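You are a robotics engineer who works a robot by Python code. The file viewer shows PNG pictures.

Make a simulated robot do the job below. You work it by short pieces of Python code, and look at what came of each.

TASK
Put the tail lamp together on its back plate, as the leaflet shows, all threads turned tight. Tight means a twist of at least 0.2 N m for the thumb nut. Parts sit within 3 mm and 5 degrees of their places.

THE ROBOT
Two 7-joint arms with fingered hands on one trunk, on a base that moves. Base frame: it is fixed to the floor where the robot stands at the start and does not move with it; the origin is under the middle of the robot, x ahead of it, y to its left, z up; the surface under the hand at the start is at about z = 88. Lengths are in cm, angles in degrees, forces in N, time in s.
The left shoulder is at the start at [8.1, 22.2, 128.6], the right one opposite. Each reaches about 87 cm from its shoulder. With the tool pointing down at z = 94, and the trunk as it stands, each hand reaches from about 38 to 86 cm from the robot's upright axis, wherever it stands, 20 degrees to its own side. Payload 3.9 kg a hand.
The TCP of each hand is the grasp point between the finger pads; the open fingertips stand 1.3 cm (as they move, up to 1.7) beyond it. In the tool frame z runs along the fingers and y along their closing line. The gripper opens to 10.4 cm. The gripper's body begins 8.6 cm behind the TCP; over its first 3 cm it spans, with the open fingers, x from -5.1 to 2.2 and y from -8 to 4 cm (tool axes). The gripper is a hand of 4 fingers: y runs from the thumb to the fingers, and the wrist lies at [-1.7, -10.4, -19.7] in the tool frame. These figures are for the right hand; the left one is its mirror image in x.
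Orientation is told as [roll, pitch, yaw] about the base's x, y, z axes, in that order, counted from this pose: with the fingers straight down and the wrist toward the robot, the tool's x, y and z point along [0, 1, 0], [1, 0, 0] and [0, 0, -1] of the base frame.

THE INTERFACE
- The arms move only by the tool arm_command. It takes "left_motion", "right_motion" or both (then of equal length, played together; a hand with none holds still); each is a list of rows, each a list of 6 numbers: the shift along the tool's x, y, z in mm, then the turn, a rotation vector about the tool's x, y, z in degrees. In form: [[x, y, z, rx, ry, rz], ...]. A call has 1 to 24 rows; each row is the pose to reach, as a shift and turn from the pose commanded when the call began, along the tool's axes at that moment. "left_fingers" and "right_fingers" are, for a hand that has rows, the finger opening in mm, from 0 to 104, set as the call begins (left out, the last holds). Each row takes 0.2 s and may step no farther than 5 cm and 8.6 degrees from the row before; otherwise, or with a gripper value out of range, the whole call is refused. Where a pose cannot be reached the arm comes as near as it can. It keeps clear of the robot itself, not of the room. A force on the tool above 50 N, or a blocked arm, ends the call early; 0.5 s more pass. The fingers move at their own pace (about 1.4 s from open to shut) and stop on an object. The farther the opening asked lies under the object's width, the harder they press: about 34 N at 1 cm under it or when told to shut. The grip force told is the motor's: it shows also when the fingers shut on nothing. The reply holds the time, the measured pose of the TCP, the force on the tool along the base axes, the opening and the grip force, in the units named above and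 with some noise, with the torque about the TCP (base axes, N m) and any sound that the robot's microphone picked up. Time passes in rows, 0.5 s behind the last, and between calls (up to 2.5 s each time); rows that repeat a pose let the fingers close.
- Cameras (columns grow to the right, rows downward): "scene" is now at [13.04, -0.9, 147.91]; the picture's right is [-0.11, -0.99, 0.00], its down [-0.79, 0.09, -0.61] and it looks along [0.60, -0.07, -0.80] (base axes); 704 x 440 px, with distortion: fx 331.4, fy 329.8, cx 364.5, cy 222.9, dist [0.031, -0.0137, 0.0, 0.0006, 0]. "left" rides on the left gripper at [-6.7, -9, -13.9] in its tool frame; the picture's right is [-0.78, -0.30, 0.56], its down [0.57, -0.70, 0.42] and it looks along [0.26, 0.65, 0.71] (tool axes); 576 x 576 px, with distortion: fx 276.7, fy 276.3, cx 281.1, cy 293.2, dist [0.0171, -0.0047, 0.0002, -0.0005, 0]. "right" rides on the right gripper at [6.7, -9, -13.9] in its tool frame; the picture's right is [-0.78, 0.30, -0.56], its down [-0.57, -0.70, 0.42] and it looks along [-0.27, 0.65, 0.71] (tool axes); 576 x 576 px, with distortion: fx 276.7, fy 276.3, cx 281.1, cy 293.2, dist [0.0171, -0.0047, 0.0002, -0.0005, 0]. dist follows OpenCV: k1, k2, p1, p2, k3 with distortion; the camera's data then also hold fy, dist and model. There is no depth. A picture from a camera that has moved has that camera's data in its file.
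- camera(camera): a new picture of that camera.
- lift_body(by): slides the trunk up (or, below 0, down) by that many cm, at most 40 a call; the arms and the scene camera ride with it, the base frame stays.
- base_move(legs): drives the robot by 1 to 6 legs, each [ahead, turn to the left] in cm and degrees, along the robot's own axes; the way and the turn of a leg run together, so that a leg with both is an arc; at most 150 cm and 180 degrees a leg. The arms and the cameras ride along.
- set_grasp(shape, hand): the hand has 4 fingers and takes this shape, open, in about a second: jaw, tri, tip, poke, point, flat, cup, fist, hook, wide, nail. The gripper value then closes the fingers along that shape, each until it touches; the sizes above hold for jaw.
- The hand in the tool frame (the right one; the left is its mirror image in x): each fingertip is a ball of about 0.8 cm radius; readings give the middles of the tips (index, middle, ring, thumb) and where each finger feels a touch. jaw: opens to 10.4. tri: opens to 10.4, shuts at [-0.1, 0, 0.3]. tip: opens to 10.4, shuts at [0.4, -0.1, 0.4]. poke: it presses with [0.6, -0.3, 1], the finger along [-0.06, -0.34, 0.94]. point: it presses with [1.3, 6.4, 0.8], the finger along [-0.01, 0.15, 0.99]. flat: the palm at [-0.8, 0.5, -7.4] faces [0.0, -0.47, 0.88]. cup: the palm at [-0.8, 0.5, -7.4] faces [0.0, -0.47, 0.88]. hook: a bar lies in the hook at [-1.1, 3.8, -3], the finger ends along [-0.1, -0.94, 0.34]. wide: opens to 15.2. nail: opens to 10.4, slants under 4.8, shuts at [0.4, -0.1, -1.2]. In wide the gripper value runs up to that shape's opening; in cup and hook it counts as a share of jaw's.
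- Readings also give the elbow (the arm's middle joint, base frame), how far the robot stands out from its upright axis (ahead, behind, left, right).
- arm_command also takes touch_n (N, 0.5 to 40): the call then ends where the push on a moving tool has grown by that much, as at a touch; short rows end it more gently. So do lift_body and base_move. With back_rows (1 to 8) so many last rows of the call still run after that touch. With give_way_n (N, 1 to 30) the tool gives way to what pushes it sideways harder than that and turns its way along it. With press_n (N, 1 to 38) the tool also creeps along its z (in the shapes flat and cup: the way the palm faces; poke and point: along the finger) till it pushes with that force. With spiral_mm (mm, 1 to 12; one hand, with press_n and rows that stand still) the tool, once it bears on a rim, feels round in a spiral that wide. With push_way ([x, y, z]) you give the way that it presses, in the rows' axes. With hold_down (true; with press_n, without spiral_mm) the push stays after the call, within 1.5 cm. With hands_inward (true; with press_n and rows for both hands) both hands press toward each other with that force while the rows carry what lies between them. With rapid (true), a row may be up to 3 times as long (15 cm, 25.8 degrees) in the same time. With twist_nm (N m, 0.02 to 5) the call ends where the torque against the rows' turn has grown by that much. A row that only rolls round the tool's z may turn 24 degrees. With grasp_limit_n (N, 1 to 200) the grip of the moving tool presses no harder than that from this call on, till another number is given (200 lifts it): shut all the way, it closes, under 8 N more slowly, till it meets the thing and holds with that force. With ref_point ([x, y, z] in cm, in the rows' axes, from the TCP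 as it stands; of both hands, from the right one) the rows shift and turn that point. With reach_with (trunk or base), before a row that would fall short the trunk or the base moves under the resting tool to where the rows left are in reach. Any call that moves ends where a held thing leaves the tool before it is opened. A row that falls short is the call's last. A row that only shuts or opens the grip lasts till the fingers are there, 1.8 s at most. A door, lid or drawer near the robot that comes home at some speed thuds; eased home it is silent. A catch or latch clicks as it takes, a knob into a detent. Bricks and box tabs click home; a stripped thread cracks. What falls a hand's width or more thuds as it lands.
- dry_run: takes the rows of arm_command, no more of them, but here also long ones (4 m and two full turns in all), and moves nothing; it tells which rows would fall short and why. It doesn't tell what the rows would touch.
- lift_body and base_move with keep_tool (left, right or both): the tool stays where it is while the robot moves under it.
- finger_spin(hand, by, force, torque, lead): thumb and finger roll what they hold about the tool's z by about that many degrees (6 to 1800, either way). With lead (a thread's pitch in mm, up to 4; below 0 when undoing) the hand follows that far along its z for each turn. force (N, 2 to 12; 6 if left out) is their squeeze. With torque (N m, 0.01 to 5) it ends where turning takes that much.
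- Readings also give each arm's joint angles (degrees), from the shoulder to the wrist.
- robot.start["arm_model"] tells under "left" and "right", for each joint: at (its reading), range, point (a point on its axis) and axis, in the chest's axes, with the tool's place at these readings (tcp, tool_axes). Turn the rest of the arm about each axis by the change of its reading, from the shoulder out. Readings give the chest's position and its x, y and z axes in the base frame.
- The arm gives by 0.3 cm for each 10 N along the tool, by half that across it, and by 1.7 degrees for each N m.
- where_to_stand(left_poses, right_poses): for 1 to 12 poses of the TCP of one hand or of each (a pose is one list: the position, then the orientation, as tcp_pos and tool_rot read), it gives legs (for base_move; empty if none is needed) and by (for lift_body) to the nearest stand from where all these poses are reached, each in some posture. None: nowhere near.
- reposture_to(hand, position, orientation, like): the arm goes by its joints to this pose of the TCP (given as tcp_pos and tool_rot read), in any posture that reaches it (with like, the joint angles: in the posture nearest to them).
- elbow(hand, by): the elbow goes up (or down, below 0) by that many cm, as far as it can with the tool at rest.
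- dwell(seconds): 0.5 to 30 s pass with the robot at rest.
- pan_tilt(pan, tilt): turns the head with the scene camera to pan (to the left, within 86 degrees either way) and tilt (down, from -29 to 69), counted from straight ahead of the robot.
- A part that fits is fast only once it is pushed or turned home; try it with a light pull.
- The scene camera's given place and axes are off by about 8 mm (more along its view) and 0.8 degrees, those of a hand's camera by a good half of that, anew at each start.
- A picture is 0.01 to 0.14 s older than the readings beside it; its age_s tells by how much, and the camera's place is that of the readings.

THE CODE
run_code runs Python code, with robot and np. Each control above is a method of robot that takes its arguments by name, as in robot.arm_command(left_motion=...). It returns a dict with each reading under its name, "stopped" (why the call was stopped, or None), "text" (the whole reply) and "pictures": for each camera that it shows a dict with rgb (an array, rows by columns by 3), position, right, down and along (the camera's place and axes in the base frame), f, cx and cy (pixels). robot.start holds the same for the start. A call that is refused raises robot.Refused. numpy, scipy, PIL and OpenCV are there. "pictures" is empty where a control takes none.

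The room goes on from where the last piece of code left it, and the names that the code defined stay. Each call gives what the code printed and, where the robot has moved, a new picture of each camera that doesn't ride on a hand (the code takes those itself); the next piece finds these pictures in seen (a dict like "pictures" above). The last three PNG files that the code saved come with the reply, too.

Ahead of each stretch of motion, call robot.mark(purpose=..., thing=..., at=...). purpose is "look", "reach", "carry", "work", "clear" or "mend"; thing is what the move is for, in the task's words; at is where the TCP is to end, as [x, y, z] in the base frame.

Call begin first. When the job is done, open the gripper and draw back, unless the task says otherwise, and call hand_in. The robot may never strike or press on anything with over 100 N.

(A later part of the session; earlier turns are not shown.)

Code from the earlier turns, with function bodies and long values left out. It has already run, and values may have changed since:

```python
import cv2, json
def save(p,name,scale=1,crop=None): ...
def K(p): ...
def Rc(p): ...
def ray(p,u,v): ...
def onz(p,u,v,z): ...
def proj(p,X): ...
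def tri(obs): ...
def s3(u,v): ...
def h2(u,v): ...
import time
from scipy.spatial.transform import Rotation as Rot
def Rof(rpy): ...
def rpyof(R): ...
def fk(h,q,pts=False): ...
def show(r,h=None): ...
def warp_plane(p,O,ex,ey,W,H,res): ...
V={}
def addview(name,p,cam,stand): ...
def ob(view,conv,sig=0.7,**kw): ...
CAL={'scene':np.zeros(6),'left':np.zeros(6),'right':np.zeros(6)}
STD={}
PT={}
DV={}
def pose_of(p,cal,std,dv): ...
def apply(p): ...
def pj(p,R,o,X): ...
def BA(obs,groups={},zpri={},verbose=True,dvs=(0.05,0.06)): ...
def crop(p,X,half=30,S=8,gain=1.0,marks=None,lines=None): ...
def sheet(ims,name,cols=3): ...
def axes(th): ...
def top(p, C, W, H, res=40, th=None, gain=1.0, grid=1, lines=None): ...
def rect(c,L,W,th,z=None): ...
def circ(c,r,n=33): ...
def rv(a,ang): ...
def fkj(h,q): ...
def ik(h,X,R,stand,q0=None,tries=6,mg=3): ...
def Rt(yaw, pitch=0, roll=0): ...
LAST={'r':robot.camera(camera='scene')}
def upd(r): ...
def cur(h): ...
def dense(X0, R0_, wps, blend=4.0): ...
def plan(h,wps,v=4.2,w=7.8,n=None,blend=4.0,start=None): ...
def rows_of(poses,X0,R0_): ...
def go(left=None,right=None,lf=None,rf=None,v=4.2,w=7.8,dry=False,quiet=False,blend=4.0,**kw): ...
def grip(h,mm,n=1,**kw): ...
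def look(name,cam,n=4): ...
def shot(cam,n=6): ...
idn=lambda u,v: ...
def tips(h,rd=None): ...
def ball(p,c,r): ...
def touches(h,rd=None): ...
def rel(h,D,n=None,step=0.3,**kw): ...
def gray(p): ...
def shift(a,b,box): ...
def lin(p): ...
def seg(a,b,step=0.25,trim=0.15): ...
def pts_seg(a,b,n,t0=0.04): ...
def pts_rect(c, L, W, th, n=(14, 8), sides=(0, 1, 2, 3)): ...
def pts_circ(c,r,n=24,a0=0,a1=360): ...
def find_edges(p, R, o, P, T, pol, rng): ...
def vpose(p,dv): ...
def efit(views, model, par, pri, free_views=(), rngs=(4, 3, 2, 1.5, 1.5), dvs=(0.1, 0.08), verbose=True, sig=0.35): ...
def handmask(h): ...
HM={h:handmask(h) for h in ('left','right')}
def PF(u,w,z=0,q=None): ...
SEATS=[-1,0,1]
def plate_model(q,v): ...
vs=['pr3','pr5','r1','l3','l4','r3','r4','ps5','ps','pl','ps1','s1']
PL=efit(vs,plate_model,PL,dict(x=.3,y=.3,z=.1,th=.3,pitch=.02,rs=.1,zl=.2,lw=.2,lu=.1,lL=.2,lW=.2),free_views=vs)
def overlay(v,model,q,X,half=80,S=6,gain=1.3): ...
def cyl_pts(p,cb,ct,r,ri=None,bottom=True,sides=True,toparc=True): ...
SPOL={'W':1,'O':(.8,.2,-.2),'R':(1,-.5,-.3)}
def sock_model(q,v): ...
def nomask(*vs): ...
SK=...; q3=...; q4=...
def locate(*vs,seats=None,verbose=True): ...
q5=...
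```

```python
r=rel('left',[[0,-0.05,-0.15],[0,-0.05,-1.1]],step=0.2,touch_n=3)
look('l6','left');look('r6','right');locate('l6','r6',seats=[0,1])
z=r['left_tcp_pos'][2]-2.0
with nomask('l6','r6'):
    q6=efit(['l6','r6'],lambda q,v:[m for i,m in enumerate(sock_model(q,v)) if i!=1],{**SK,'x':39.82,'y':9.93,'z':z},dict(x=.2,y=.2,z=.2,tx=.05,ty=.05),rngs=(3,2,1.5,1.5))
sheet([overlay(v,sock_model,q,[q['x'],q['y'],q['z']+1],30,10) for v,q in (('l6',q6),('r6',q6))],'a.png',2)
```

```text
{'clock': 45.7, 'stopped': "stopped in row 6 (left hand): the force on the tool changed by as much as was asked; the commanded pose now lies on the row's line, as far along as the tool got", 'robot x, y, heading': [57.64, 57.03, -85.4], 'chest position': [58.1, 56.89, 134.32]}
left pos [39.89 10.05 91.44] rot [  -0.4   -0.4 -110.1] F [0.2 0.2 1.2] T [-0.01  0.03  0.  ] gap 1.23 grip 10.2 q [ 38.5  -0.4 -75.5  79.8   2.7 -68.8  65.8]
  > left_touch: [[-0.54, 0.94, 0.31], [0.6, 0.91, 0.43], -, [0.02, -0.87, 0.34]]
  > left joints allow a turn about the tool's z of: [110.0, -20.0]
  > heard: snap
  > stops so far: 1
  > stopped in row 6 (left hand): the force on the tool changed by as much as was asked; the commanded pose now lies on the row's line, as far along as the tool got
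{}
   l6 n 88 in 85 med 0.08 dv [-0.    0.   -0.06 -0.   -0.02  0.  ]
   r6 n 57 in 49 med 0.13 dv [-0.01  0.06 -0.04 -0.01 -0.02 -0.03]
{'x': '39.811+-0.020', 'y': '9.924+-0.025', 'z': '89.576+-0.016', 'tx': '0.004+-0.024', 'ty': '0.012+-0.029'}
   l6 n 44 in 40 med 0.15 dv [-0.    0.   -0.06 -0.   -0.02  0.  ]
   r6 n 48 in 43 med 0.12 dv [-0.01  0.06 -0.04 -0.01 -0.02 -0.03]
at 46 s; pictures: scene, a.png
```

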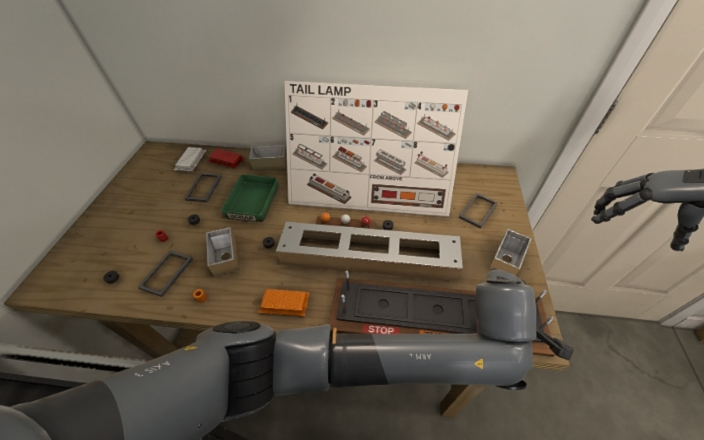

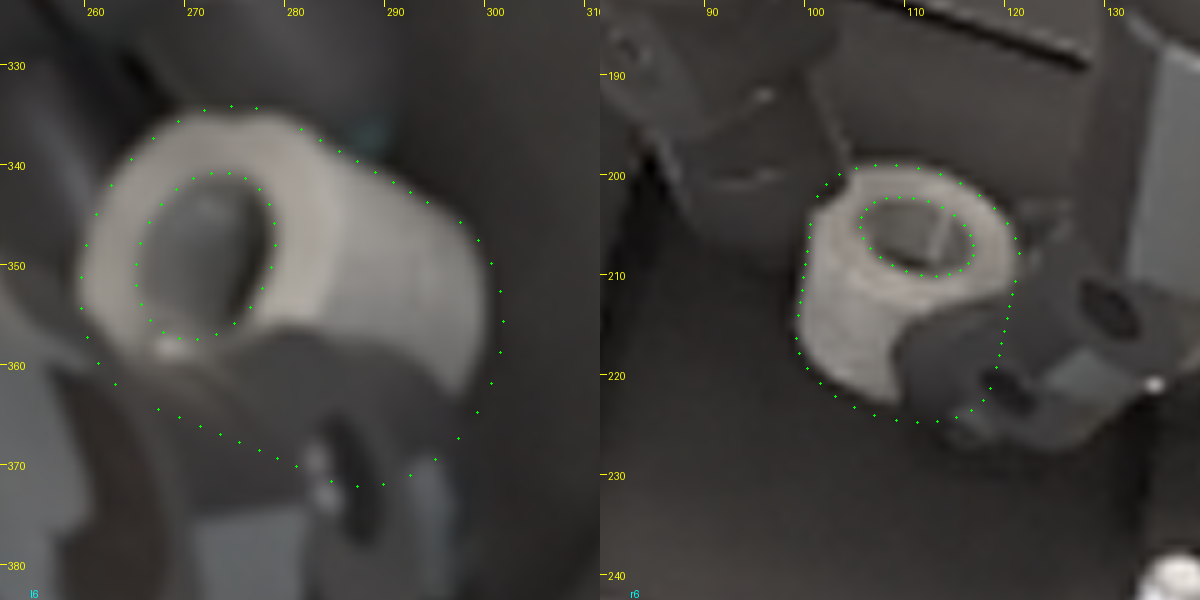

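```python
def go(left=None,right=None,lf=None,rf=None,v=4.2,w=7.8,dry=False,quiet=False,blend=4.0,wait=0,**kw):
    W={h:x for h,x in (('left',left),('right',right)) if x is not None}
    n=max(len(plan(h,x,v,w,blend=blend)) for h,x in W.items());base={h:cur(h) for h in W}
    PL_={h:[base[h]]*wait+plan(h,x,v,w,n,blend) for h,x in W.items()};n+=wait
    if dry:
        idx=np.unique(np.linspace(0,n-1,min(n,24)).round().astype(int))
        d=robot.dry_run(**{h+'_motion':rows_of([PL_[h][i] for i in idx],*base[h]) for h in W});print(n,'rows:',d['text'][-700:]);return d
    k=int(np.ceil(n/24));cuts=np.linspace(0,n,k+1).round().astype(int)
    for a,b in zip(cuts[:-1],cuts[1:]):
        args={h+'_motion':rows_of(PL_[h][a:b],*base[h]) for h in W}
        if a==0:
            if lf is not None: args['left_fingers']=lf
            if rf is not None: args['right_fingers']=rf
        r=upd(robot.arm_command(**args,**kw))
        for h in W: base[h]=PL_[h][b-1]
        if r['stopped']: break
    if not quiet: show(r,list(W)[0] if len(W)==1 else None)
    return r
R=Rt(-110);X,Rn=cur('left');T=np.array([*PT['kO'][:2],90.2])-R@[0.08,0.2,0]
robot.mark(purpose='reach',thing='orange socket',at=T.round(1).tolist())
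r=go(left=[([X[0],X[1],102],R,5),([T[0],T[1],102],R,6),(T,R)],lf=38,wait=1)
p=look('l7','left');k=PT['kO'];s=look('s7','scene')
sheet([crop(p,(285,350),50,7,1.4,lines=[circ(k,1),circ(k,.55),circ([k[0],k[1],88],1)]),crop(V['s7'],PF(-11,0,1),25,14,1.3)],'a.png')
```

```text
{'clock': 51.8, 'stopped': None, 'robot x, y, heading': [57.64, 57.03, -85.4], 'chest position': [58.12, 56.83, 134.33]}
left pos [99.9  15.93 90.37] rot [   0.1    0.4 -110.2] F [-0.3  0.1 -0.6] T [-0.01 -0.01  0.04] gap 3.78 grip 0.2 q [-16.4  76.4 -21.  114.5  57.2 -27.    4.9]
  > left joints allow a turn about the tool's z of: [10.0, -240.0]
  > stops so far: 1
at 52 s; pictures: scene, a.png
```

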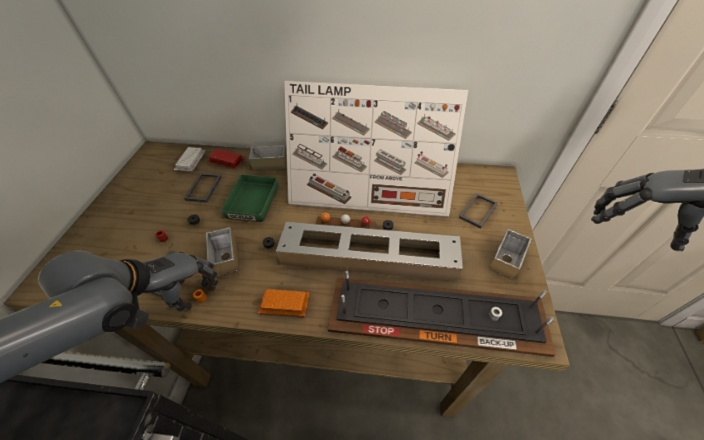

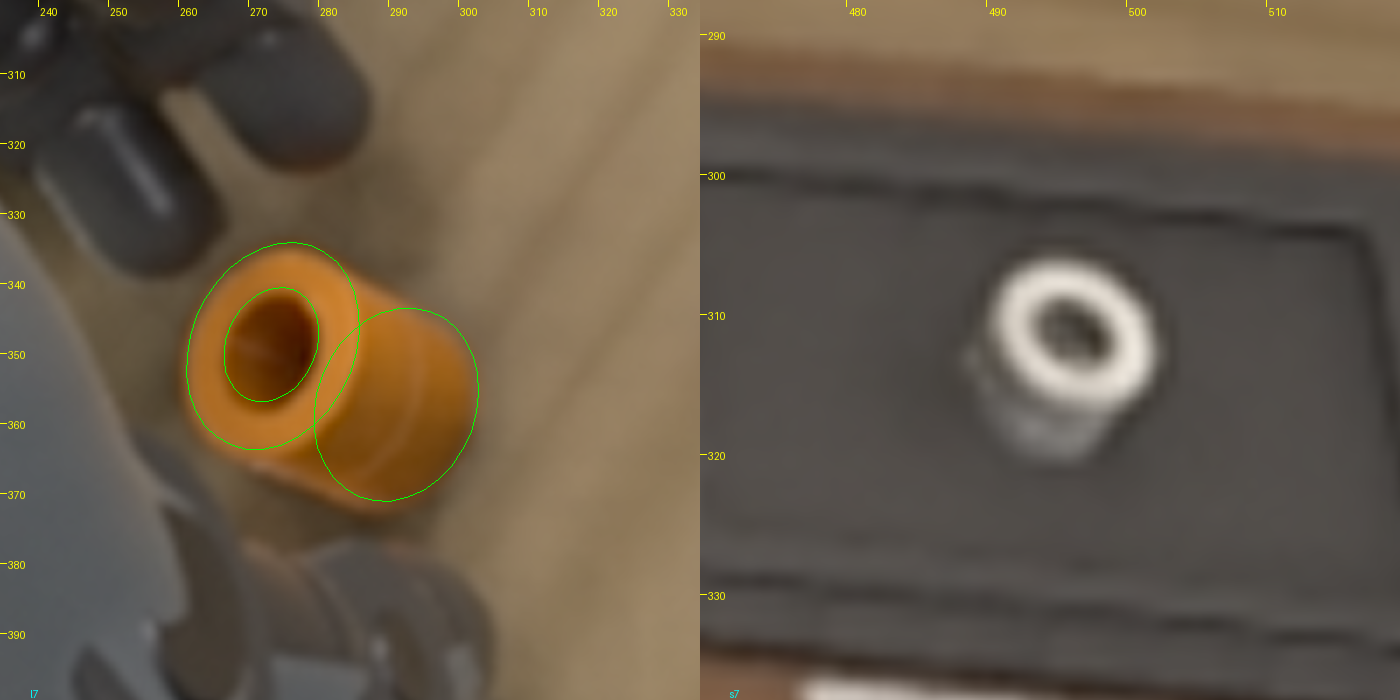

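```python
def sock_measure(tag,col,k,z0,seats,bottom=True,rngs=(3,2,1.5,1.5)):
    a,b='l'+tag,'r'+tag
    look(a,'left');look(b,'right');locate(a,b,seats=seats)
    X,R=cur('left');c=X+R@[0.08,0.2,0]
    with nomask(a,b):
        mdl=sock_model if bottom else (lambda q,v:[m for i,m in enumerate(sock_model(q,v)) if i!=1])
        q=efit([a,b],mdl,{**SK,'col':col,'h':2.17,'x':c[0],'y':c[1],'z':z0},dict(x=.2,y=.2,z=.2,tx=.06,ty=.06),rngs=rngs)
    sheet([overlay(v,sock_model,q,[q['x'],q['y'],q['z']+1],30,10) for v in (a,b)],'a.png',2)
    e=np.array([q['x'],q['y'],q['z']])-PF(11*k,0);print('offset from seat',e);return e
r=grip('left',0,grasp_limit_n=10)
X,R=cur('left');Rp=Rt(-110);hov=np.array([*PF(0,0)[:2],92.6])-Rp@[0.08,0.2,0]
robot.mark(purpose='carry',thing='orange socket',at=(hov-[0,0,1]).round(1).tolist())
r=go(left=[([X[0],X[1],102.5],Rp,6),([hov[0],hov[1],102],Rp,6),(hov,Rp)])
e=sock_measure('8','O',0,r['left_tcp_pos'][2]-2.1,[1])
```

```text
{'clock': 53.3, 'stopped': None, 'robot x, y, heading': [57.64, 57.03, -85.4], 'chest position': [58.1, 56.85, 134.33]}
left pos [99.91 15.94 90.34] rot [   0.1    0.4 -110.2] F [-0.1  0.1  1.2] T [ 0.   -0.01  0.  ] gap 1.28 grip 7.0 q [-16.4  76.3 -21.  114.4  57.2 -27.    5. ]
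  > left_mean force: [-0.07, -0.09, 0.07]
  > left_touch: [[-0.58, 0.76, 0.39], [0.76, 0.77, 0.37], -, [0.18, -0.89, 0.3]]
  > right_mean force: [0.08, -0.01, -0.08]
  > left joints allow a turn about the tool's z of: [10.0, -240.0]
  > stops so far: 1
tips [[-0.76, 1.31, 0.44], [1.06, 1.4, 0.34], [3.05, -0.68, -5.41], [0.05, -1.5, 0.23]]
{'clock': 57.6, 'stopped': None, 'robot x, y, heading': [57.64, 57.03, -85.4], 'chest position': [58.08, 56.85, 134.38]}
left pos [50.66 10.38 92.82] rot [   0.1   -0.2 -110. ] F [ 0.3 -0.5 -1.1] T [ 0.01 -0.01 -0.02] gap 1.06 grip 9.9 q [ 30.5  17.8 -70.7 101.2   2.6 -71.3  59.4]
  > left_touch: [[-0.51, 0.75, 0.29], [0.87, 0.91, 0.38], -, [0.27, -0.82, 0.35]]
  > left joints allow a turn about the tool's z of: [180.0, -50.0]
  > stops so far: 1
{}
   l8 n 130 in 128 med 0.09 dv [ 0.06 -0.04 -0.09 -0.05 -0.05 -0.09]
   r8 n 135 in 125 med 0.14 dv [-0.02  0.07 -0.05 -0.02 -0.02 -0.01]
{'x': '50.828+-0.014', 'y': '10.338+-0.016', 'z': '90.490+-0.016', 'tx': '0.036+-0.018', 'ty': '0.002+-0.019'}
   l8 n 46 in 39 med 0.13 dv [ 0.06 -0.04 -0.09 -0.05 -0.05 -0.09]
   r8 n 58 in 51 med 0.20 dv [-0.02  0.07 -0.05 -0.02 -0.02 -0.01]
offset from seat [ 0.03 -0.3   0.52]
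at 58 s; pictures: scene, a.png
```

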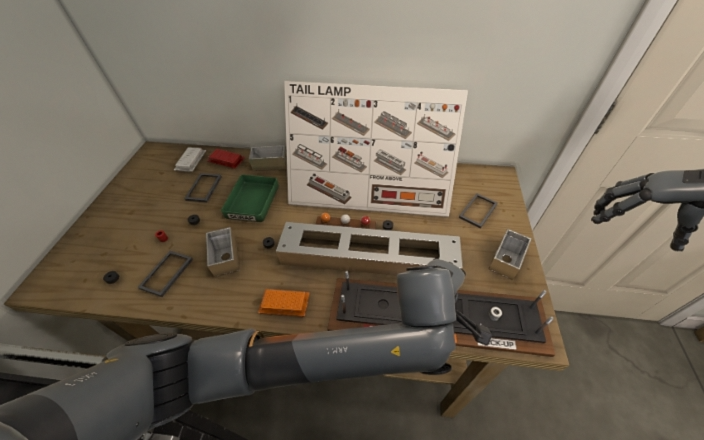

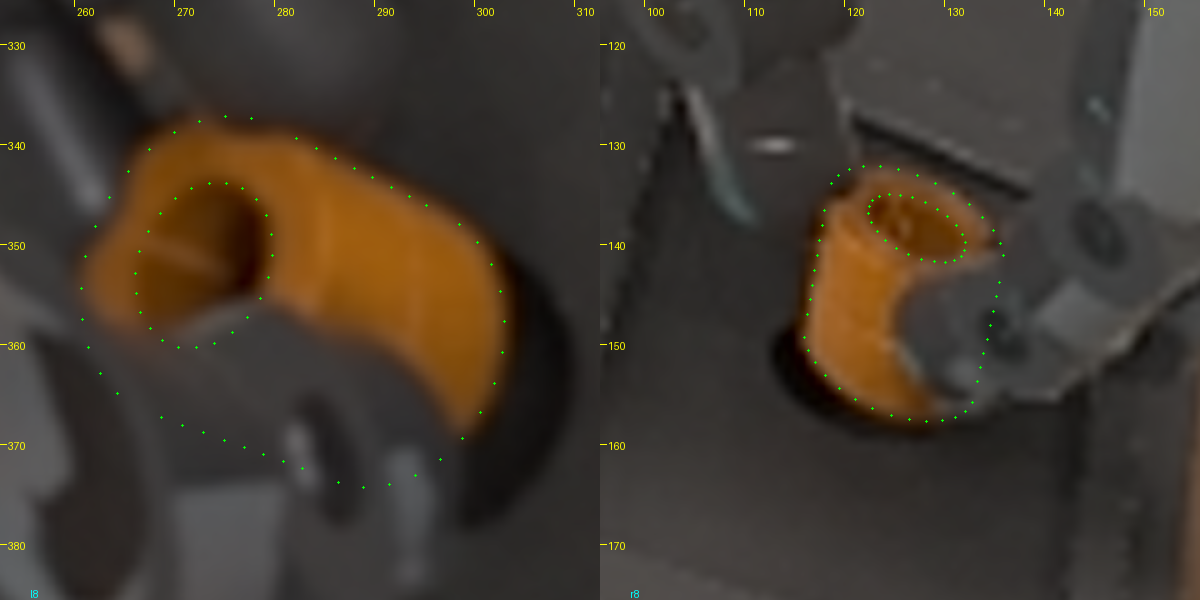

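```python
d=robot.dry_run(left_motion=[[1500,0,0,0,0,0]]);print(d['text'][-900:]);print([k for k in d])
r=rel('left',[[-0.03,0.3,-0.05],[-0.03,0.3,-0.25]],step=0.2)
e=sock_measure('9','O',0,90.25,[1])
```

```text
left hand would fall short: row 1 (row 1: the arm is stretched; short by 88.7 cm and 0.0 degrees; no clear posture reaches the last pose from here; with reach_with the robot looks for a place from which the rows are in reach)
left fingertips at the last pose, as now bent (base frame): [[190.7, -41.1, 92.8], [192.4, -41.8, 92.7], [194.9, -40.7, 99.5], [192.3, -38.8, 92.8]]
['stopped', 'text', 'left hand would fall short', 'left fingertips at the last pose, as now bent (base frame)', 'pictures']
{'clock': 58.4, 'stopped': None, 'robot x, y, heading': [57.64, 57.03, -85.4], 'chest position': [58.09, 56.85, 134.38]}
left pos [50.72 10.88 92.47] rot [   0.1   -0.2 -110. ] F [ 0.7  0.2 -0.2] T [0.   0.01 0.01] gap 1.06 grip 10.1 q [ 30.   17.8 -71.  101.3   1.9 -71.3  59.8]
  > left_touch: [[-0.46, 0.81, 0.32], [0.92, 0.88, 0.43], -, [0.24, -0.75, 0.28]]
  > left joints allow a turn about the tool's z of: [190.0, -50.0]
  > stops so far: 1
{}
   l9 n 132 in 131 med 0.12 dv [ 0.02 -0.08  0.02  0.01 -0.02 -0.05]
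   r9 n 125 in 122 med 0.11 dv [-0.01  0.06 -0.04 -0.03 -0.02 -0.  ]
{'x': '50.799+-0.014', 'y': '10.730+-0.016', 'z': '90.226+-0.016', 'tx': '0.029+-0.018', 'ty': '0.007+-0.019'}
   l9 n 46 in 38 med 0.17 dv [ 0.02 -0.08  0.02  0.01 -0.02 -0.05]
   r9 n 55 in 47 med 0.17 dv [-0.01  0.06 -0.04 -0.03 -0.02 -0.  ]
offset from seat [0.01 0.09 0.26]
at 58 s; pictures: scene, a.png
```

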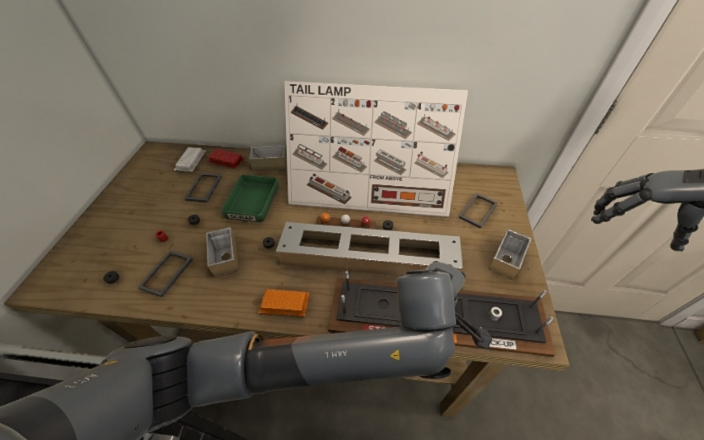

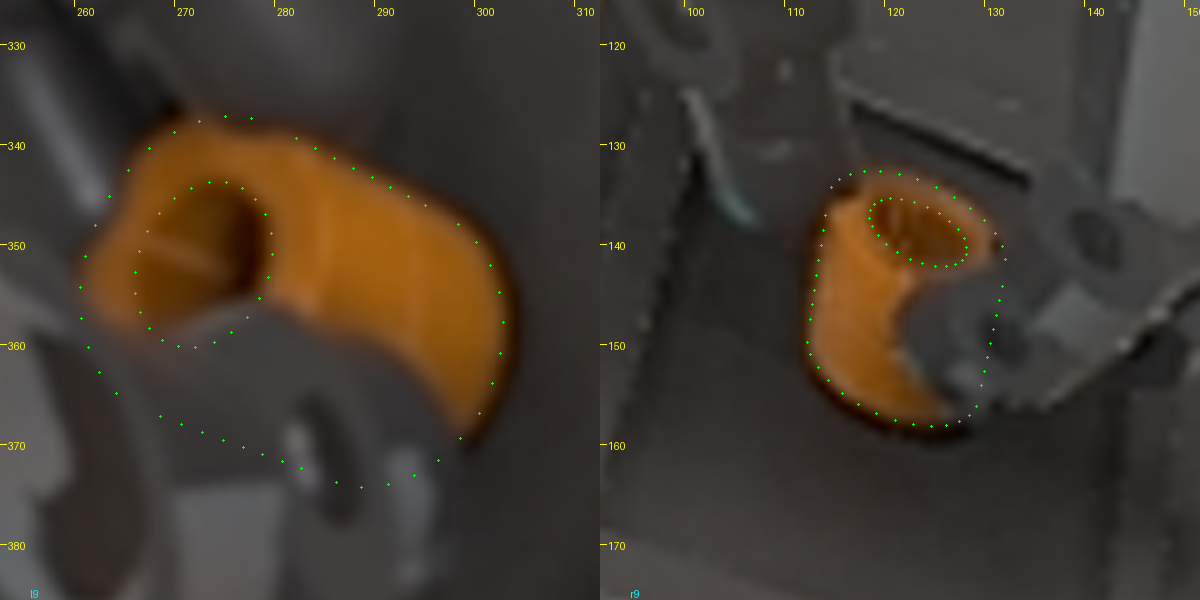

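```python
robot.mark(purpose='work',thing='orange socket',at=[50.7,10.8,91.8])
r=rel('left',[[-0.01,-0.07,-0.1],[-0.01,-0.07,-1.1]],step=0.2,touch_n=3)
e=sock_measure('10','O',0,r['left_tcp_pos'][2]-2.25,[1],bottom=False)
def cmd(h):
    L=2000;rows=[[L,0,0,0,0,0],[-L,0,0,180,0,0],[0,L,0,0,180,0],[0,-L,0,0,0,180]];P=[]
    for row in rows:
        d=robot.dry_run(**{h+'_motion':[row]});P.append(np.mean(d[h+' fingertips at the last pose, as now bent (base frame)'],0))
    P=np.array(P);X=P.mean(0);t=np.mean(LAST['r'][h+'_fingertips'],0)
    A=np.array([np.array(row[:3])/10+Rot.from_rotvec(np.radians(row[3:])).apply(t) for row in rows])
    R=Rot.align_vectors(P-X,A-A.mean(0))[0].as_matrix();return X,R
t0=time.time();X,R=cmd('left');print(X,rpyof(R),time.time()-t0)
```

```text
{'clock': 60.4, 'stopped': "stopped in row 6 (left hand): the force on the tool changed by as much as was asked; the commanded pose now lies on the row's line, as far along as the tool got", 'robot x, y, heading': [57.64, 57.03, -85.4], 'chest position': [58.1, 56.85, 134.38]}
left pos [50.63 10.77 91.74] rot [   0.1   -0.2 -110. ] F [ 1.3 -1.6  1.6] T [-0.05  0.    0.03] gap 1.07 grip 10.1 q [ 29.7  17.5 -71.3 100.    1.4 -70.2  59.9]
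  > left_touch: [[-0.44, 0.84, 0.31], [0.84, 0.83, 0.39], -, [0.17, -0.8, 0.21]]
  > left joints allow a turn about the tool's z of: [170.0, -50.0]
  > heard: snap
  > stops so far: 1
  > stopped in row 6 (left hand): the force on the tool changed by as much as was asked; the commanded pose now lies on the row's line, as far along as the tool got
{}
   l10 n 130 in 127 med 0.11 dv [ 0.04 -0.14  0.02 -0.   -0.04 -0.05]
   r10 n 119 in 110 med 0.10 dv [-0.02  0.05 -0.03 -0.03 -0.03 -0.01]
{'x': '50.797+-0.023', 'y': '10.647+-0.030', 'z': '89.521+-0.018', 'tx': '0.018+-0.028', 'ty': '0.005+-0.034'}
   l10 n 34 in 30 med 0.11 dv [ 0.04 -0.14  0.02 -0.   -0.04 -0.05]
   r10 n 45 in 39 med 0.18 dv [-0.02  0.05 -0.03 -0.03 -0.03 -0.01]
offset from seat [ 0.    0.01 -0.45]
Traceback (most recent call last):
  File "code34", line 12, in <module>
    t0=time.time();X,R=cmd('left');print(X,rpyof(R),time.time()-t0)
                       ~~~^^^^^^^^
  File "code34", line 8, in cmd
    d=robot.dry_run(**{h+'_motion':[row]});P.append(np.mean(d[h+' fingertips at the last pose, as now bent (base frame)'],0))
Refused: 2000 is not a number from -1500 to 1500
at 60 s; pictures: scene, a.png
```

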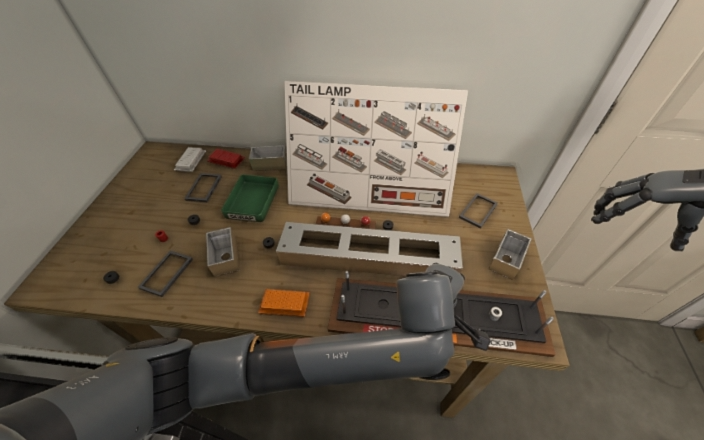

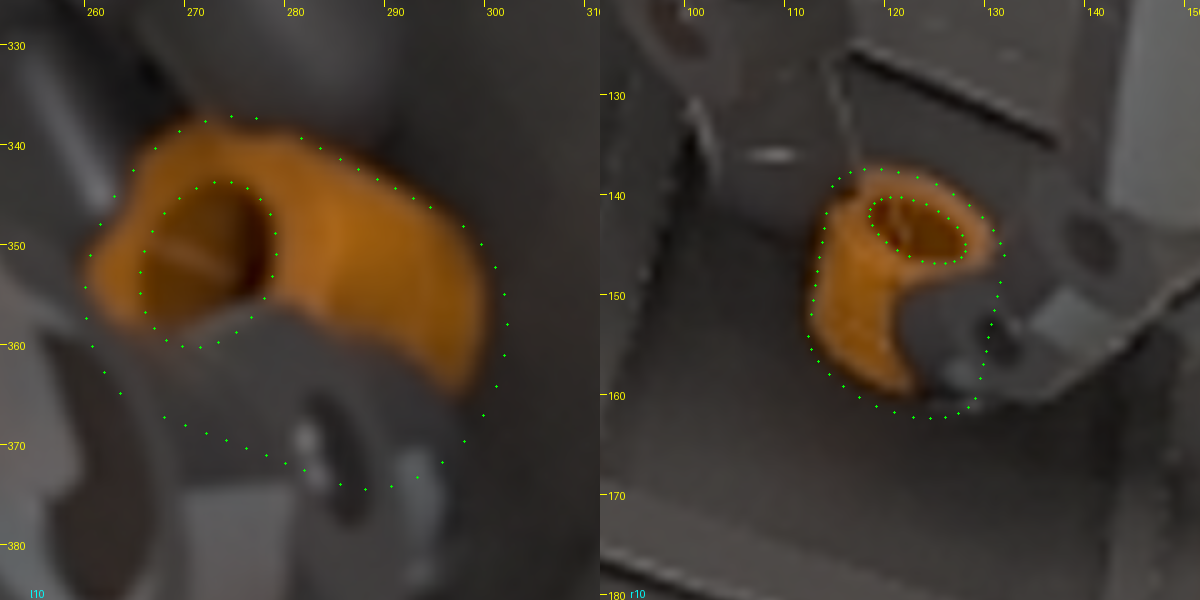

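```python
def cmd(h):
    L=1500;rows=[[L,0,0,0,0,0],[-L,0,0,180,0,0],[0,L,0,0,180,0],[0,-L,0,0,0,180]];P=[]
    for row in rows:
        d=robot.dry_run(**{h+'_motion':[row]});P.append(np.mean(d[h+' fingertips at the last pose, as now bent (base frame)'],0))
    P=np.array(P);X=P.mean(0);t=np.mean(LAST['r'][h+'_fingertips'],0)
    A=np.array([np.array(row[:3])/10+Rot.from_rotvec(np.radians(row[3:])).apply(t) for row in rows])
    R=Rot.align_vectors(P-X,A-A.mean(0))[0].as_matrix();return X,R
t0=time.time();X,R=cmd('left');print(X,rpyof(R),time.time()-t0)
X,R=cmd('right');print(X,rpyof(R),cur('right')[0],LAST['r']['right_tool_rot'])
```

```text
[50.68 10.89 91.74] [   0.14   -0.16 -109.79] 2.815594434738159
[ 20.04  -1.97 107.17] [ -0.22  -0.15 -25.34] [ 19.92  -2.05 107.23] [-0.3, -0.2, -25.2]
at 60 s; pictures: scene
```

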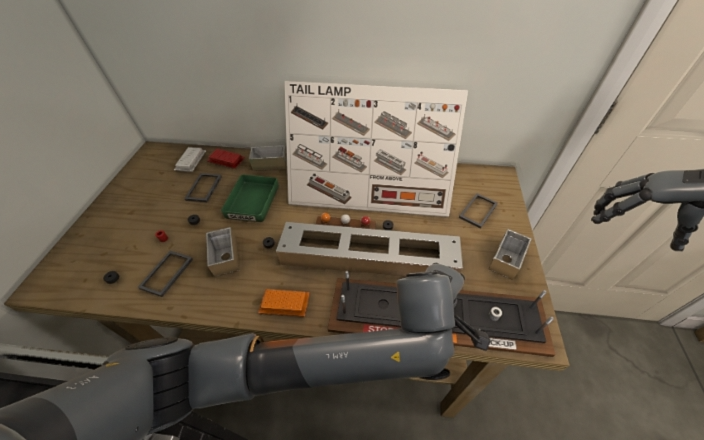

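```python
def go(left=None,right=None,lf=None,rf=None,v=4.2,w=7.8,dry=False,quiet=False,blend=4.0,wait=0,**kw):
    W={h:x for h,x in (('left',left),('right',right)) if x is not None};base={h:cmd(h) for h in W}
    n=max(len(plan(h,x,v,w,blend=blend,start=base[h])) for h,x in W.items())
    PL_={h:[base[h]]*wait+plan(h,x,v,w,n,blend,start=base[h]) for h,x in W.items()};n+=wait
    if dry:
        idx=np.unique(np.linspace(0,n-1,min(n,24)).round().astype(int))
        d=robot.dry_run(**{h+'_motion':rows_of([PL_[h][i] for i in idx],*base[h]) for h in W});print(n,'rows:',d['text'][-700:]);return d
    k=int(np.ceil(n/24));cuts=np.linspace(0,n,k+1).round().astype(int)
    for a,b in zip(cuts[:-1],cuts[1:]):
        args={h+'_motion':rows_of(PL_[h][a:b],*base[h]) for h in W}
        if a==0:
            if lf is not None: args['left_fingers']=lf
            if rf is not None: args['right_fingers']=rf
        r=upd(robot.arm_command(**args,**kw))
        for h in W: base[h]=PL_[h][b-1]
        if r['stopped']: break
    if not quiet:
        show(r,list(W)[0] if len(W)==1 else None);print(n,'rows; off by',{h:cur(h)[0]-PL_[h][-1][0] for h in W},'elbows',r['left_elbow'],r['right_elbow'])
    return r
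R=Rt(-80);X,Rn=cur('left');T=np.array([*PT['kR'][:2],90.25])-R@[0.12,0.1,0]
robot.mark(purpose='reach',thing='red socket',at=T.round(1).tolist())
wp=[([X[0],X[1],102],Rn,5),([T[0],T[1],102],R,6),(T,R)]
d=go(left=wp,dry=True)
if 'every row is in reach' in d['text']:
    r=go(left=wp,lf=38,wait=1,v=4.7)
    p=look('l11','left');k=PT['kR']
    crop(p,(285,350),50,7,1.4,lines=[circ(k,1),circ(k,.55),circ([k[0],k[1],88],1)]).save('a.png');save(p,'l.png',2)
```

```text
22 rows: every row is in reach
left fingertips at the last pose, as now bent (base frame): [[116.0, 1.2, 89.9], [117.9, 1.5, 89.8], [119.5, 3.6, 96.6], [116.4, 4.0, 89.9]]
{'clock': 66.0, 'stopped': None, 'robot x, y, heading': [57.64, 57.03, -85.4], 'chest position': [58.01, 56.74, 134.42]}
left pos [116.52   2.68  90.04] rot [  0.1  -0.2 -80.2] F [-0.5 -0.7  0.9] T [0.01 0.   0.  ] gap 3.88 grip 0.0 q [ 13.3  58.8 -23.   72.7  57.4 -37.5   8.6]
  > left joints allow a turn about the tool's z of: [40.0, -110.0]
  > stops so far: 1
21 rows; off by {'left': array([-0.07,  0.06, -0.21])} elbows [105.17, 44.74, 119.47] [18.48, 33.92, 116.52]
at 66 s; pictures: scene, a.png, l.png
```

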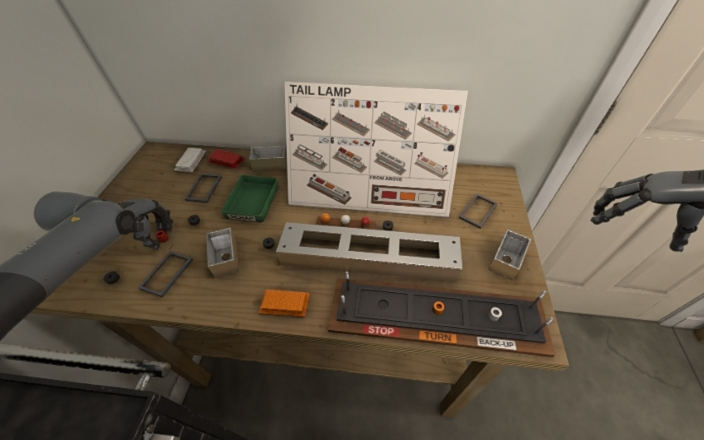

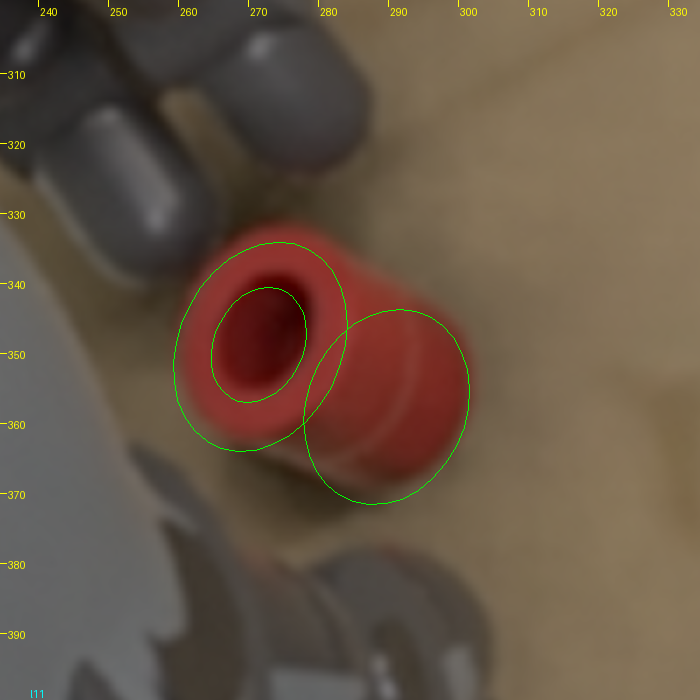

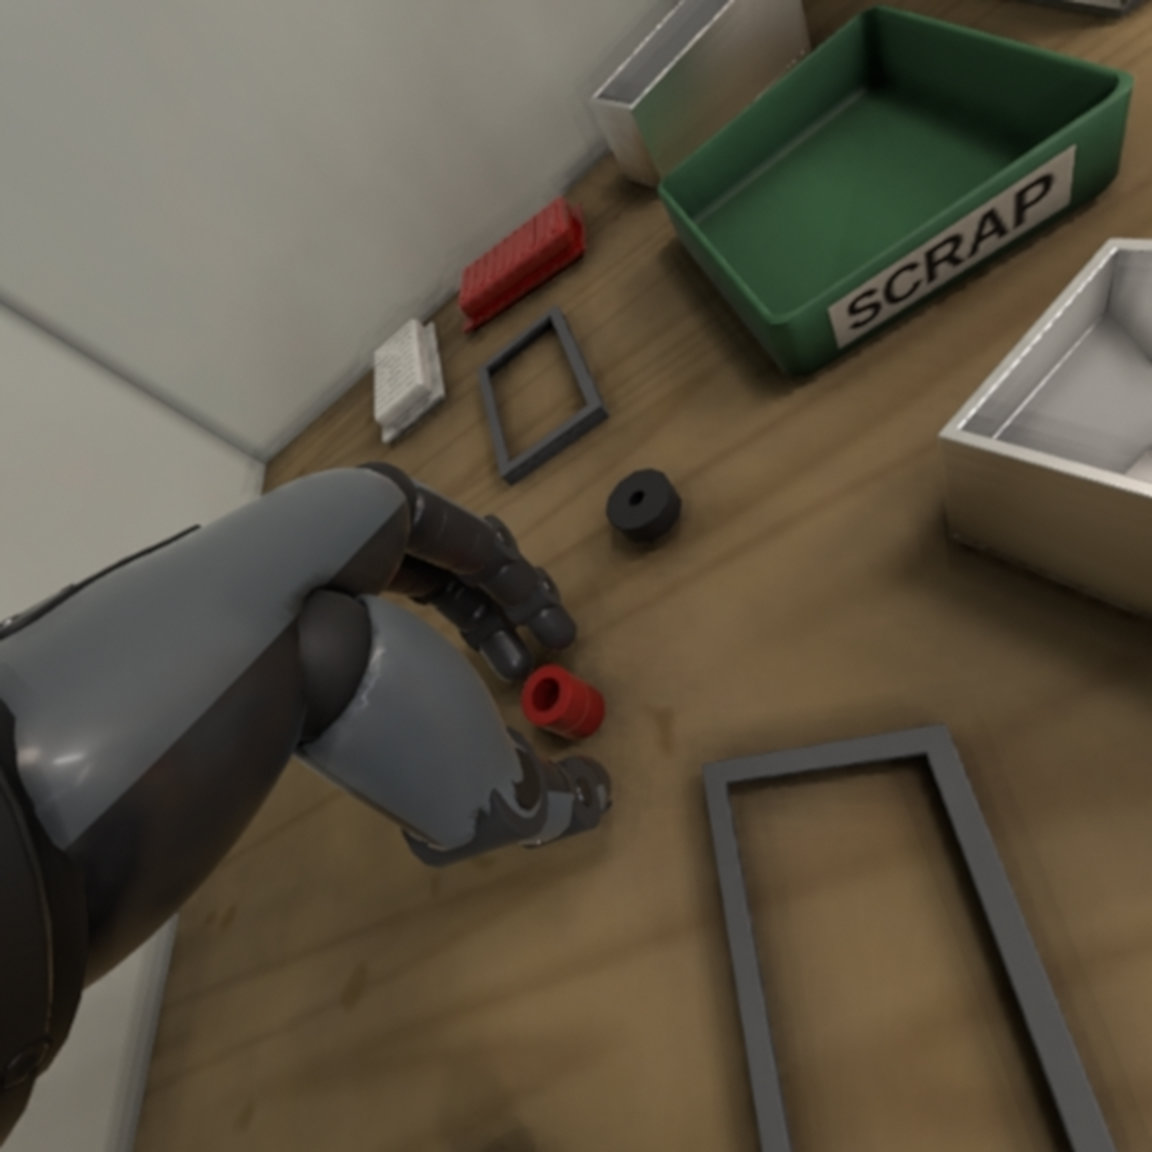

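```python
r=grip('left',0,grasp_limit_n=10)
X,R=cur('left');Rp=Rt(-100);hov=np.array([*PF(11,0)[:2],92.45])-Rp@[0.12,0.15,0]
robot.mark(purpose='carry',thing='red socket',at=(hov-[0,0,1]).round(1).tolist())
r=go(left=[([X[0],X[1],102.5],R,6),([hov[0],hov[1],103.5],Rp,4),(hov,Rp)],v=4.7)
e=sock_measure('12','R',1,r['left_tcp_pos'][2]-2.1,[])
```

```text
{'clock': 67.7, 'stopped': None, 'robot x, y, heading': [57.64, 57.03, -85.4], 'chest position': [58.0, 56.74, 134.42]}
left pos [116.5    2.71  90.08] rot [  0.2  -0.3 -80.2] F [0.  0.3 0.1] T [-0.02 -0.01  0.02] gap 1.29 grip 7.0 q [ 13.2  58.9 -23.   72.8  57.2 -37.5   8.8]
  > left_mean force: [-0.01, -0.02, 0.05]
  > left_touch: [[-0.49, 0.88, 0.3], [0.61, 0.46, 0.45], -, [-0.18, -1.06, 0.29]]
  > right_mean force: [-0.1, 0.1, -0.06]
  > left joints allow a turn about the tool's z of: [40.0, -110.0]
  > stops so far: 1
tips [[-0.77, 1.42, 0.31], [1.12, 0.88, 0.29], [3.03, -0.72, -5.55], [0.01, -1.59, 0.23]]
{'clock': 71.8, 'stopped': None, 'robot x, y, heading': [57.64, 57.03, -85.4], 'chest position': [58.07, 56.81, 134.24]}
left pos [61.67 11.54 92.53] rot [   0.     0.1 -100.1] F [ 0.7 -0.7  0.2] T [ 0.   -0.01  0.01] gap 1.15 grip 10.3 q [ 21.   32.7 -65.2 113.9  -0.3 -72.   63.2]
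  > left_touch: [[-0.53, 0.94, 0.27], [0.61, 0.41, 0.51], -, [-0.08, -0.94, 0.25]]
  > left joints allow a turn about the tool's z of: [250.0, -70.0]
  > stops so far: 1
18 rows; off by {'left': array([-0.01,  0.02,  0.08])} elbows [94.28, 40.46, 111.01] [18.47, 33.61, 116.35]
{}
   l12 n 84 in 84 med 0.10 dv [-0.03  0.01  0.02 -0.02 -0.03 -0.06]
   r12 n 126 in 115 med 0.13 dv [-0.02  0.06 -0.02  0.   -0.03 -0.04]
{'x': '61.517+-0.015', 'y': '11.610+-0.017', 'z': '90.370+-0.017', 'tx': '-0.022+-0.018', 'ty': '-0.022+-0.020'}
   l12 n 47 in 36 med 0.18 dv [-0.03  0.01  0.02 -0.02 -0.03 -0.06]
   r12 n 45 in 41 med 0.13 dv [-0.02  0.06 -0.02  0.   -0.03 -0.04]
offset from seat [-0.25  0.26  0.4 ]
at 72 s; pictures: scene, a.png
```

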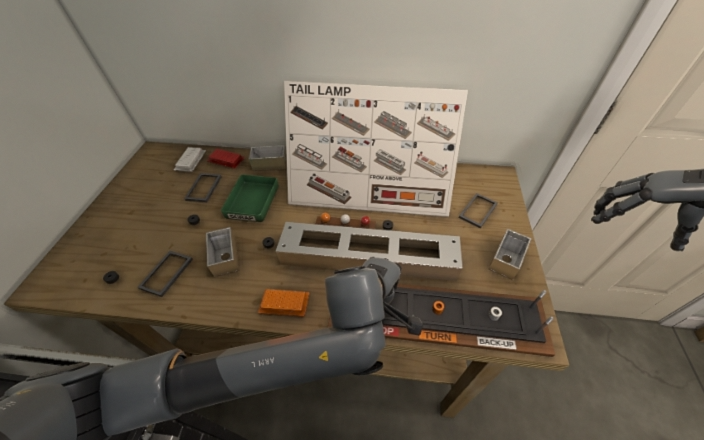

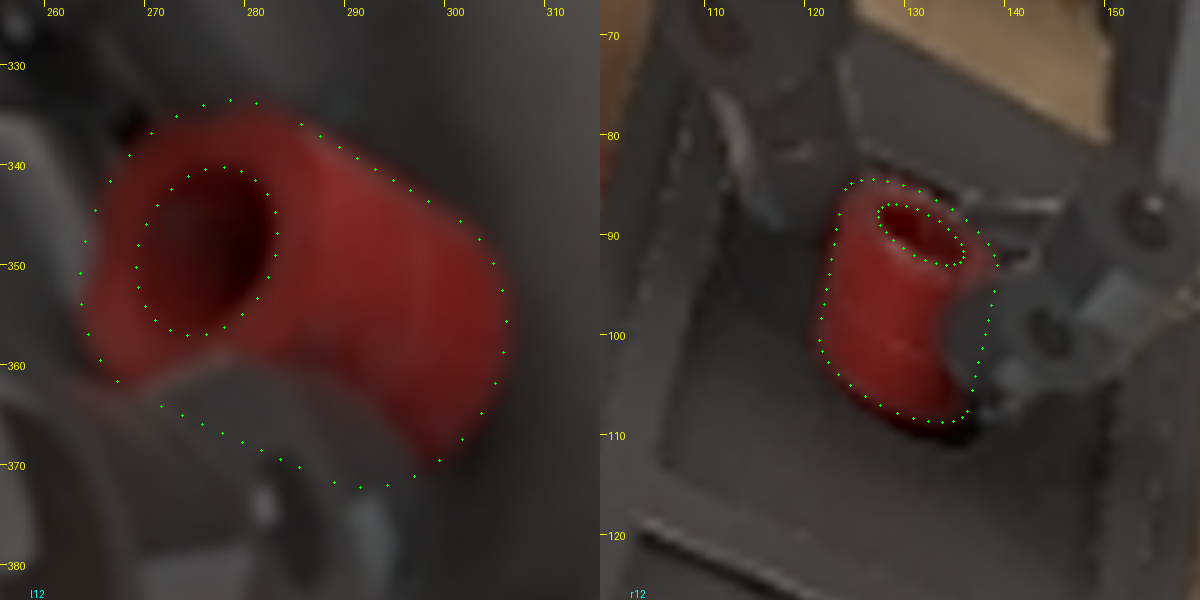

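```python
robot.mark(purpose='work',thing='red socket',at=[61.9,11.3,91.7])
r=rel('left',[[0.23,-0.23,-0.03],[0.23,-0.23,-0.17]],step=0.2)
e=sock_measure('13','R',1,90.2,[])
if np.hypot(*e[:2])<0.14:
    r=rel('left',[[-e[0]*.8,-e[1]*.8,-0.08],[-e[0]*.8,-e[1]*.8,-1.1]],step=0.2,touch_n=3)
    e=sock_measure('14','R',1,r['left_tcp_pos'][2]-2.15,[],bottom=False)
```

```text
{'clock': 72.5, 'stopped': None, 'robot x, y, heading': [57.64, 57.03, -85.4], 'chest position': [58.12, 56.82, 134.23]}
left pos [61.91 11.33 92.3 ] rot [  -0.1    0.  -100.1] F [0.6 0.6 0.2] T [0.   0.02 0.03] gap 1.15 grip 9.8 q [ 21.1  33.  -64.9 113.7   0.  -71.5  63. ]
  > left_touch: [[-0.49, 0.8, 0.22], [0.56, 0.34, 0.52], -, [-0.09, -1.0, 0.29]]
  > left joints allow a turn about the tool's z of: [250.0, -80.0]
  > stops so far: 1
{}
   l13 n 84 in 84 med 0.09 dv [-0.06 -0.01 -0.03 -0.01 -0.02 -0.04]
   r13 n 126 in 118 med 0.11 dv [-0.01  0.06 -0.03  0.01 -0.02 -0.03]
{'x': '61.754+-0.014', 'y': '11.419+-0.016', 'z': '90.331+-0.017', 'tx': '-0.007+-0.018', 'ty': '-0.034+-0.020'}
   l13 n 49 in 38 med 0.18 dv [-0.06 -0.01 -0.03 -0.01 -0.02 -0.04]
   r13 n 51 in 44 med 0.21 dv [-0.01  0.06 -0.03  0.01 -0.02 -0.03]
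offset from seat [-0.02  0.07  0.37]
{'clock': 74.0, 'stopped': "stopped in row 5 (left hand): the force on the tool changed by as much as was asked; the commanded pose now lies on the row's line, as far along as the tool got", 'robot x, y, heading': [57.64, 57.03, -85.4], 'chest position': [58.12, 56.83, 134.23]}
left pos [61.99 11.32 92.02] rot [  -0.1    0.1 -100.1] F [ 0.1 -1.1 -0.2] T [ 0.01 -0.01 -0.01] gap 1.15 grip 10.3 q [ 20.9  32.8 -65.  113.   -0.2 -71.   63. ]
  > left_touch: [[-0.57, 0.96, 0.23], [0.57, 0.44, 0.63], -, [-0.06, -0.99, 0.36]]
  > left joints allow a turn about the tool's z of: [240.0, -80.0]
  > stops so far: 1
  > stopped in row 5 (left hand): the force on the tool changed by as much as was asked; the commanded pose now lies on the row's line, as far along as the tool got
{}
   l14 n 84 in 84 med 0.08 dv [ 0.   -0.08  0.   -0.02 -0.03 -0.06]
   r14 n 126 in 113 med 0.11 dv [-0.01  0.07 -0.03  0.02 -0.03 -0.04]
{'x': '61.746+-0.025', 'y': '11.371+-0.034', 'z': '89.937+-0.021', 'tx': '-0.002+-0.030', 'ty': '-0.042+-0.037'}
   l14 n 34 in 27 med 0.18 dv [ 0.   -0.08  0.   -0.02 -0.03 -0.06]
   r14 n 38 in 31 med 0.32 dv [-0.01  0.07 -0.03  0.02 -0.03 -0.04]
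offset from seat [-0.02  0.02 -0.03]
at 74 s; pictures: scene, a.png
```

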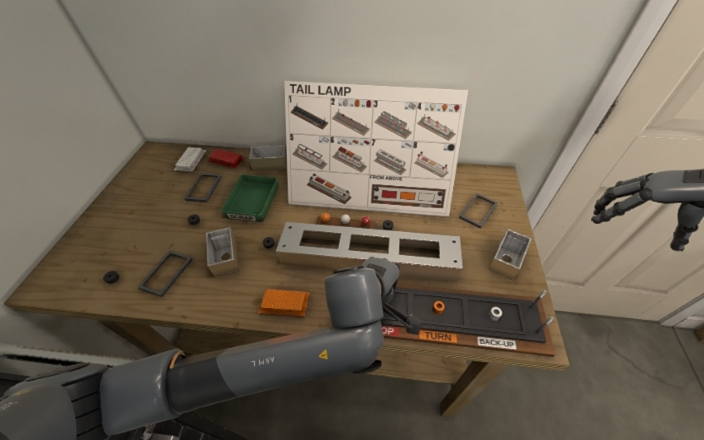

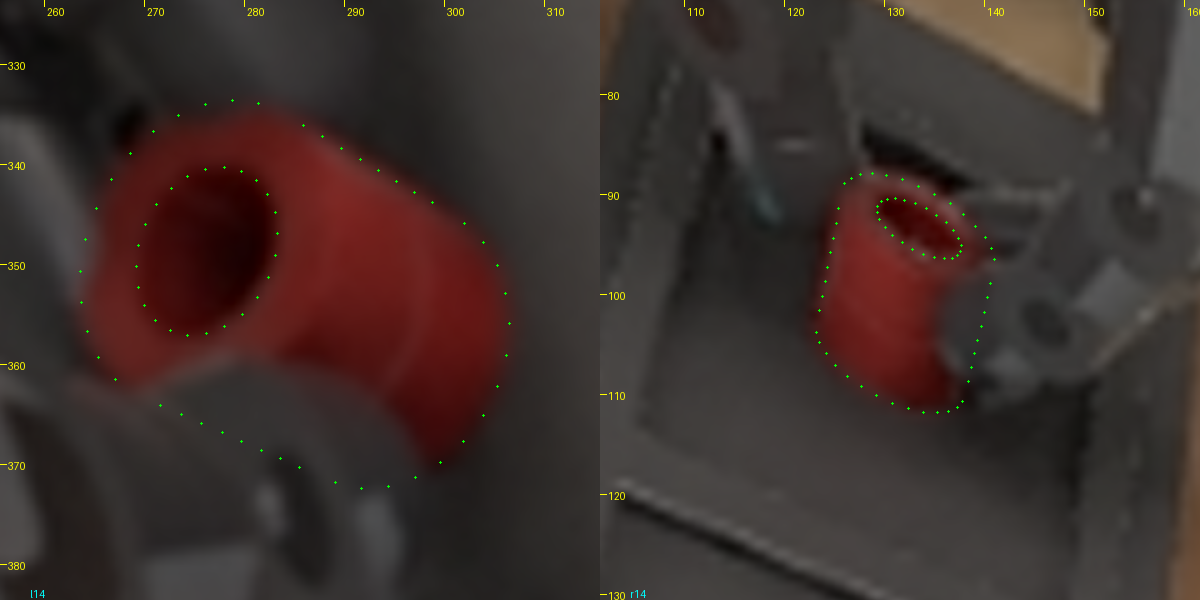

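```python
look('l14','left',12);look('r14','right',12);locate('l14','r14',seats=[])
c=PF(11,0)
sheet([top(V[v],c,4,4,130,th=0,grid=.5,gain=2.0,lines=[circ(c,1.08)]) for v in ('l12','r12','r1','l14','r14','r8')],'a.png',3)
```

```text
{}
   l14 n 84 in 84 med 0.09 dv [ 0.01 -0.08  0.01 -0.01 -0.03 -0.07]
   r14 n 126 in 113 med 0.11 dv [-0.01  0.07 -0.03  0.01 -0.03 -0.04]
at 74 s; pictures: a.png
```

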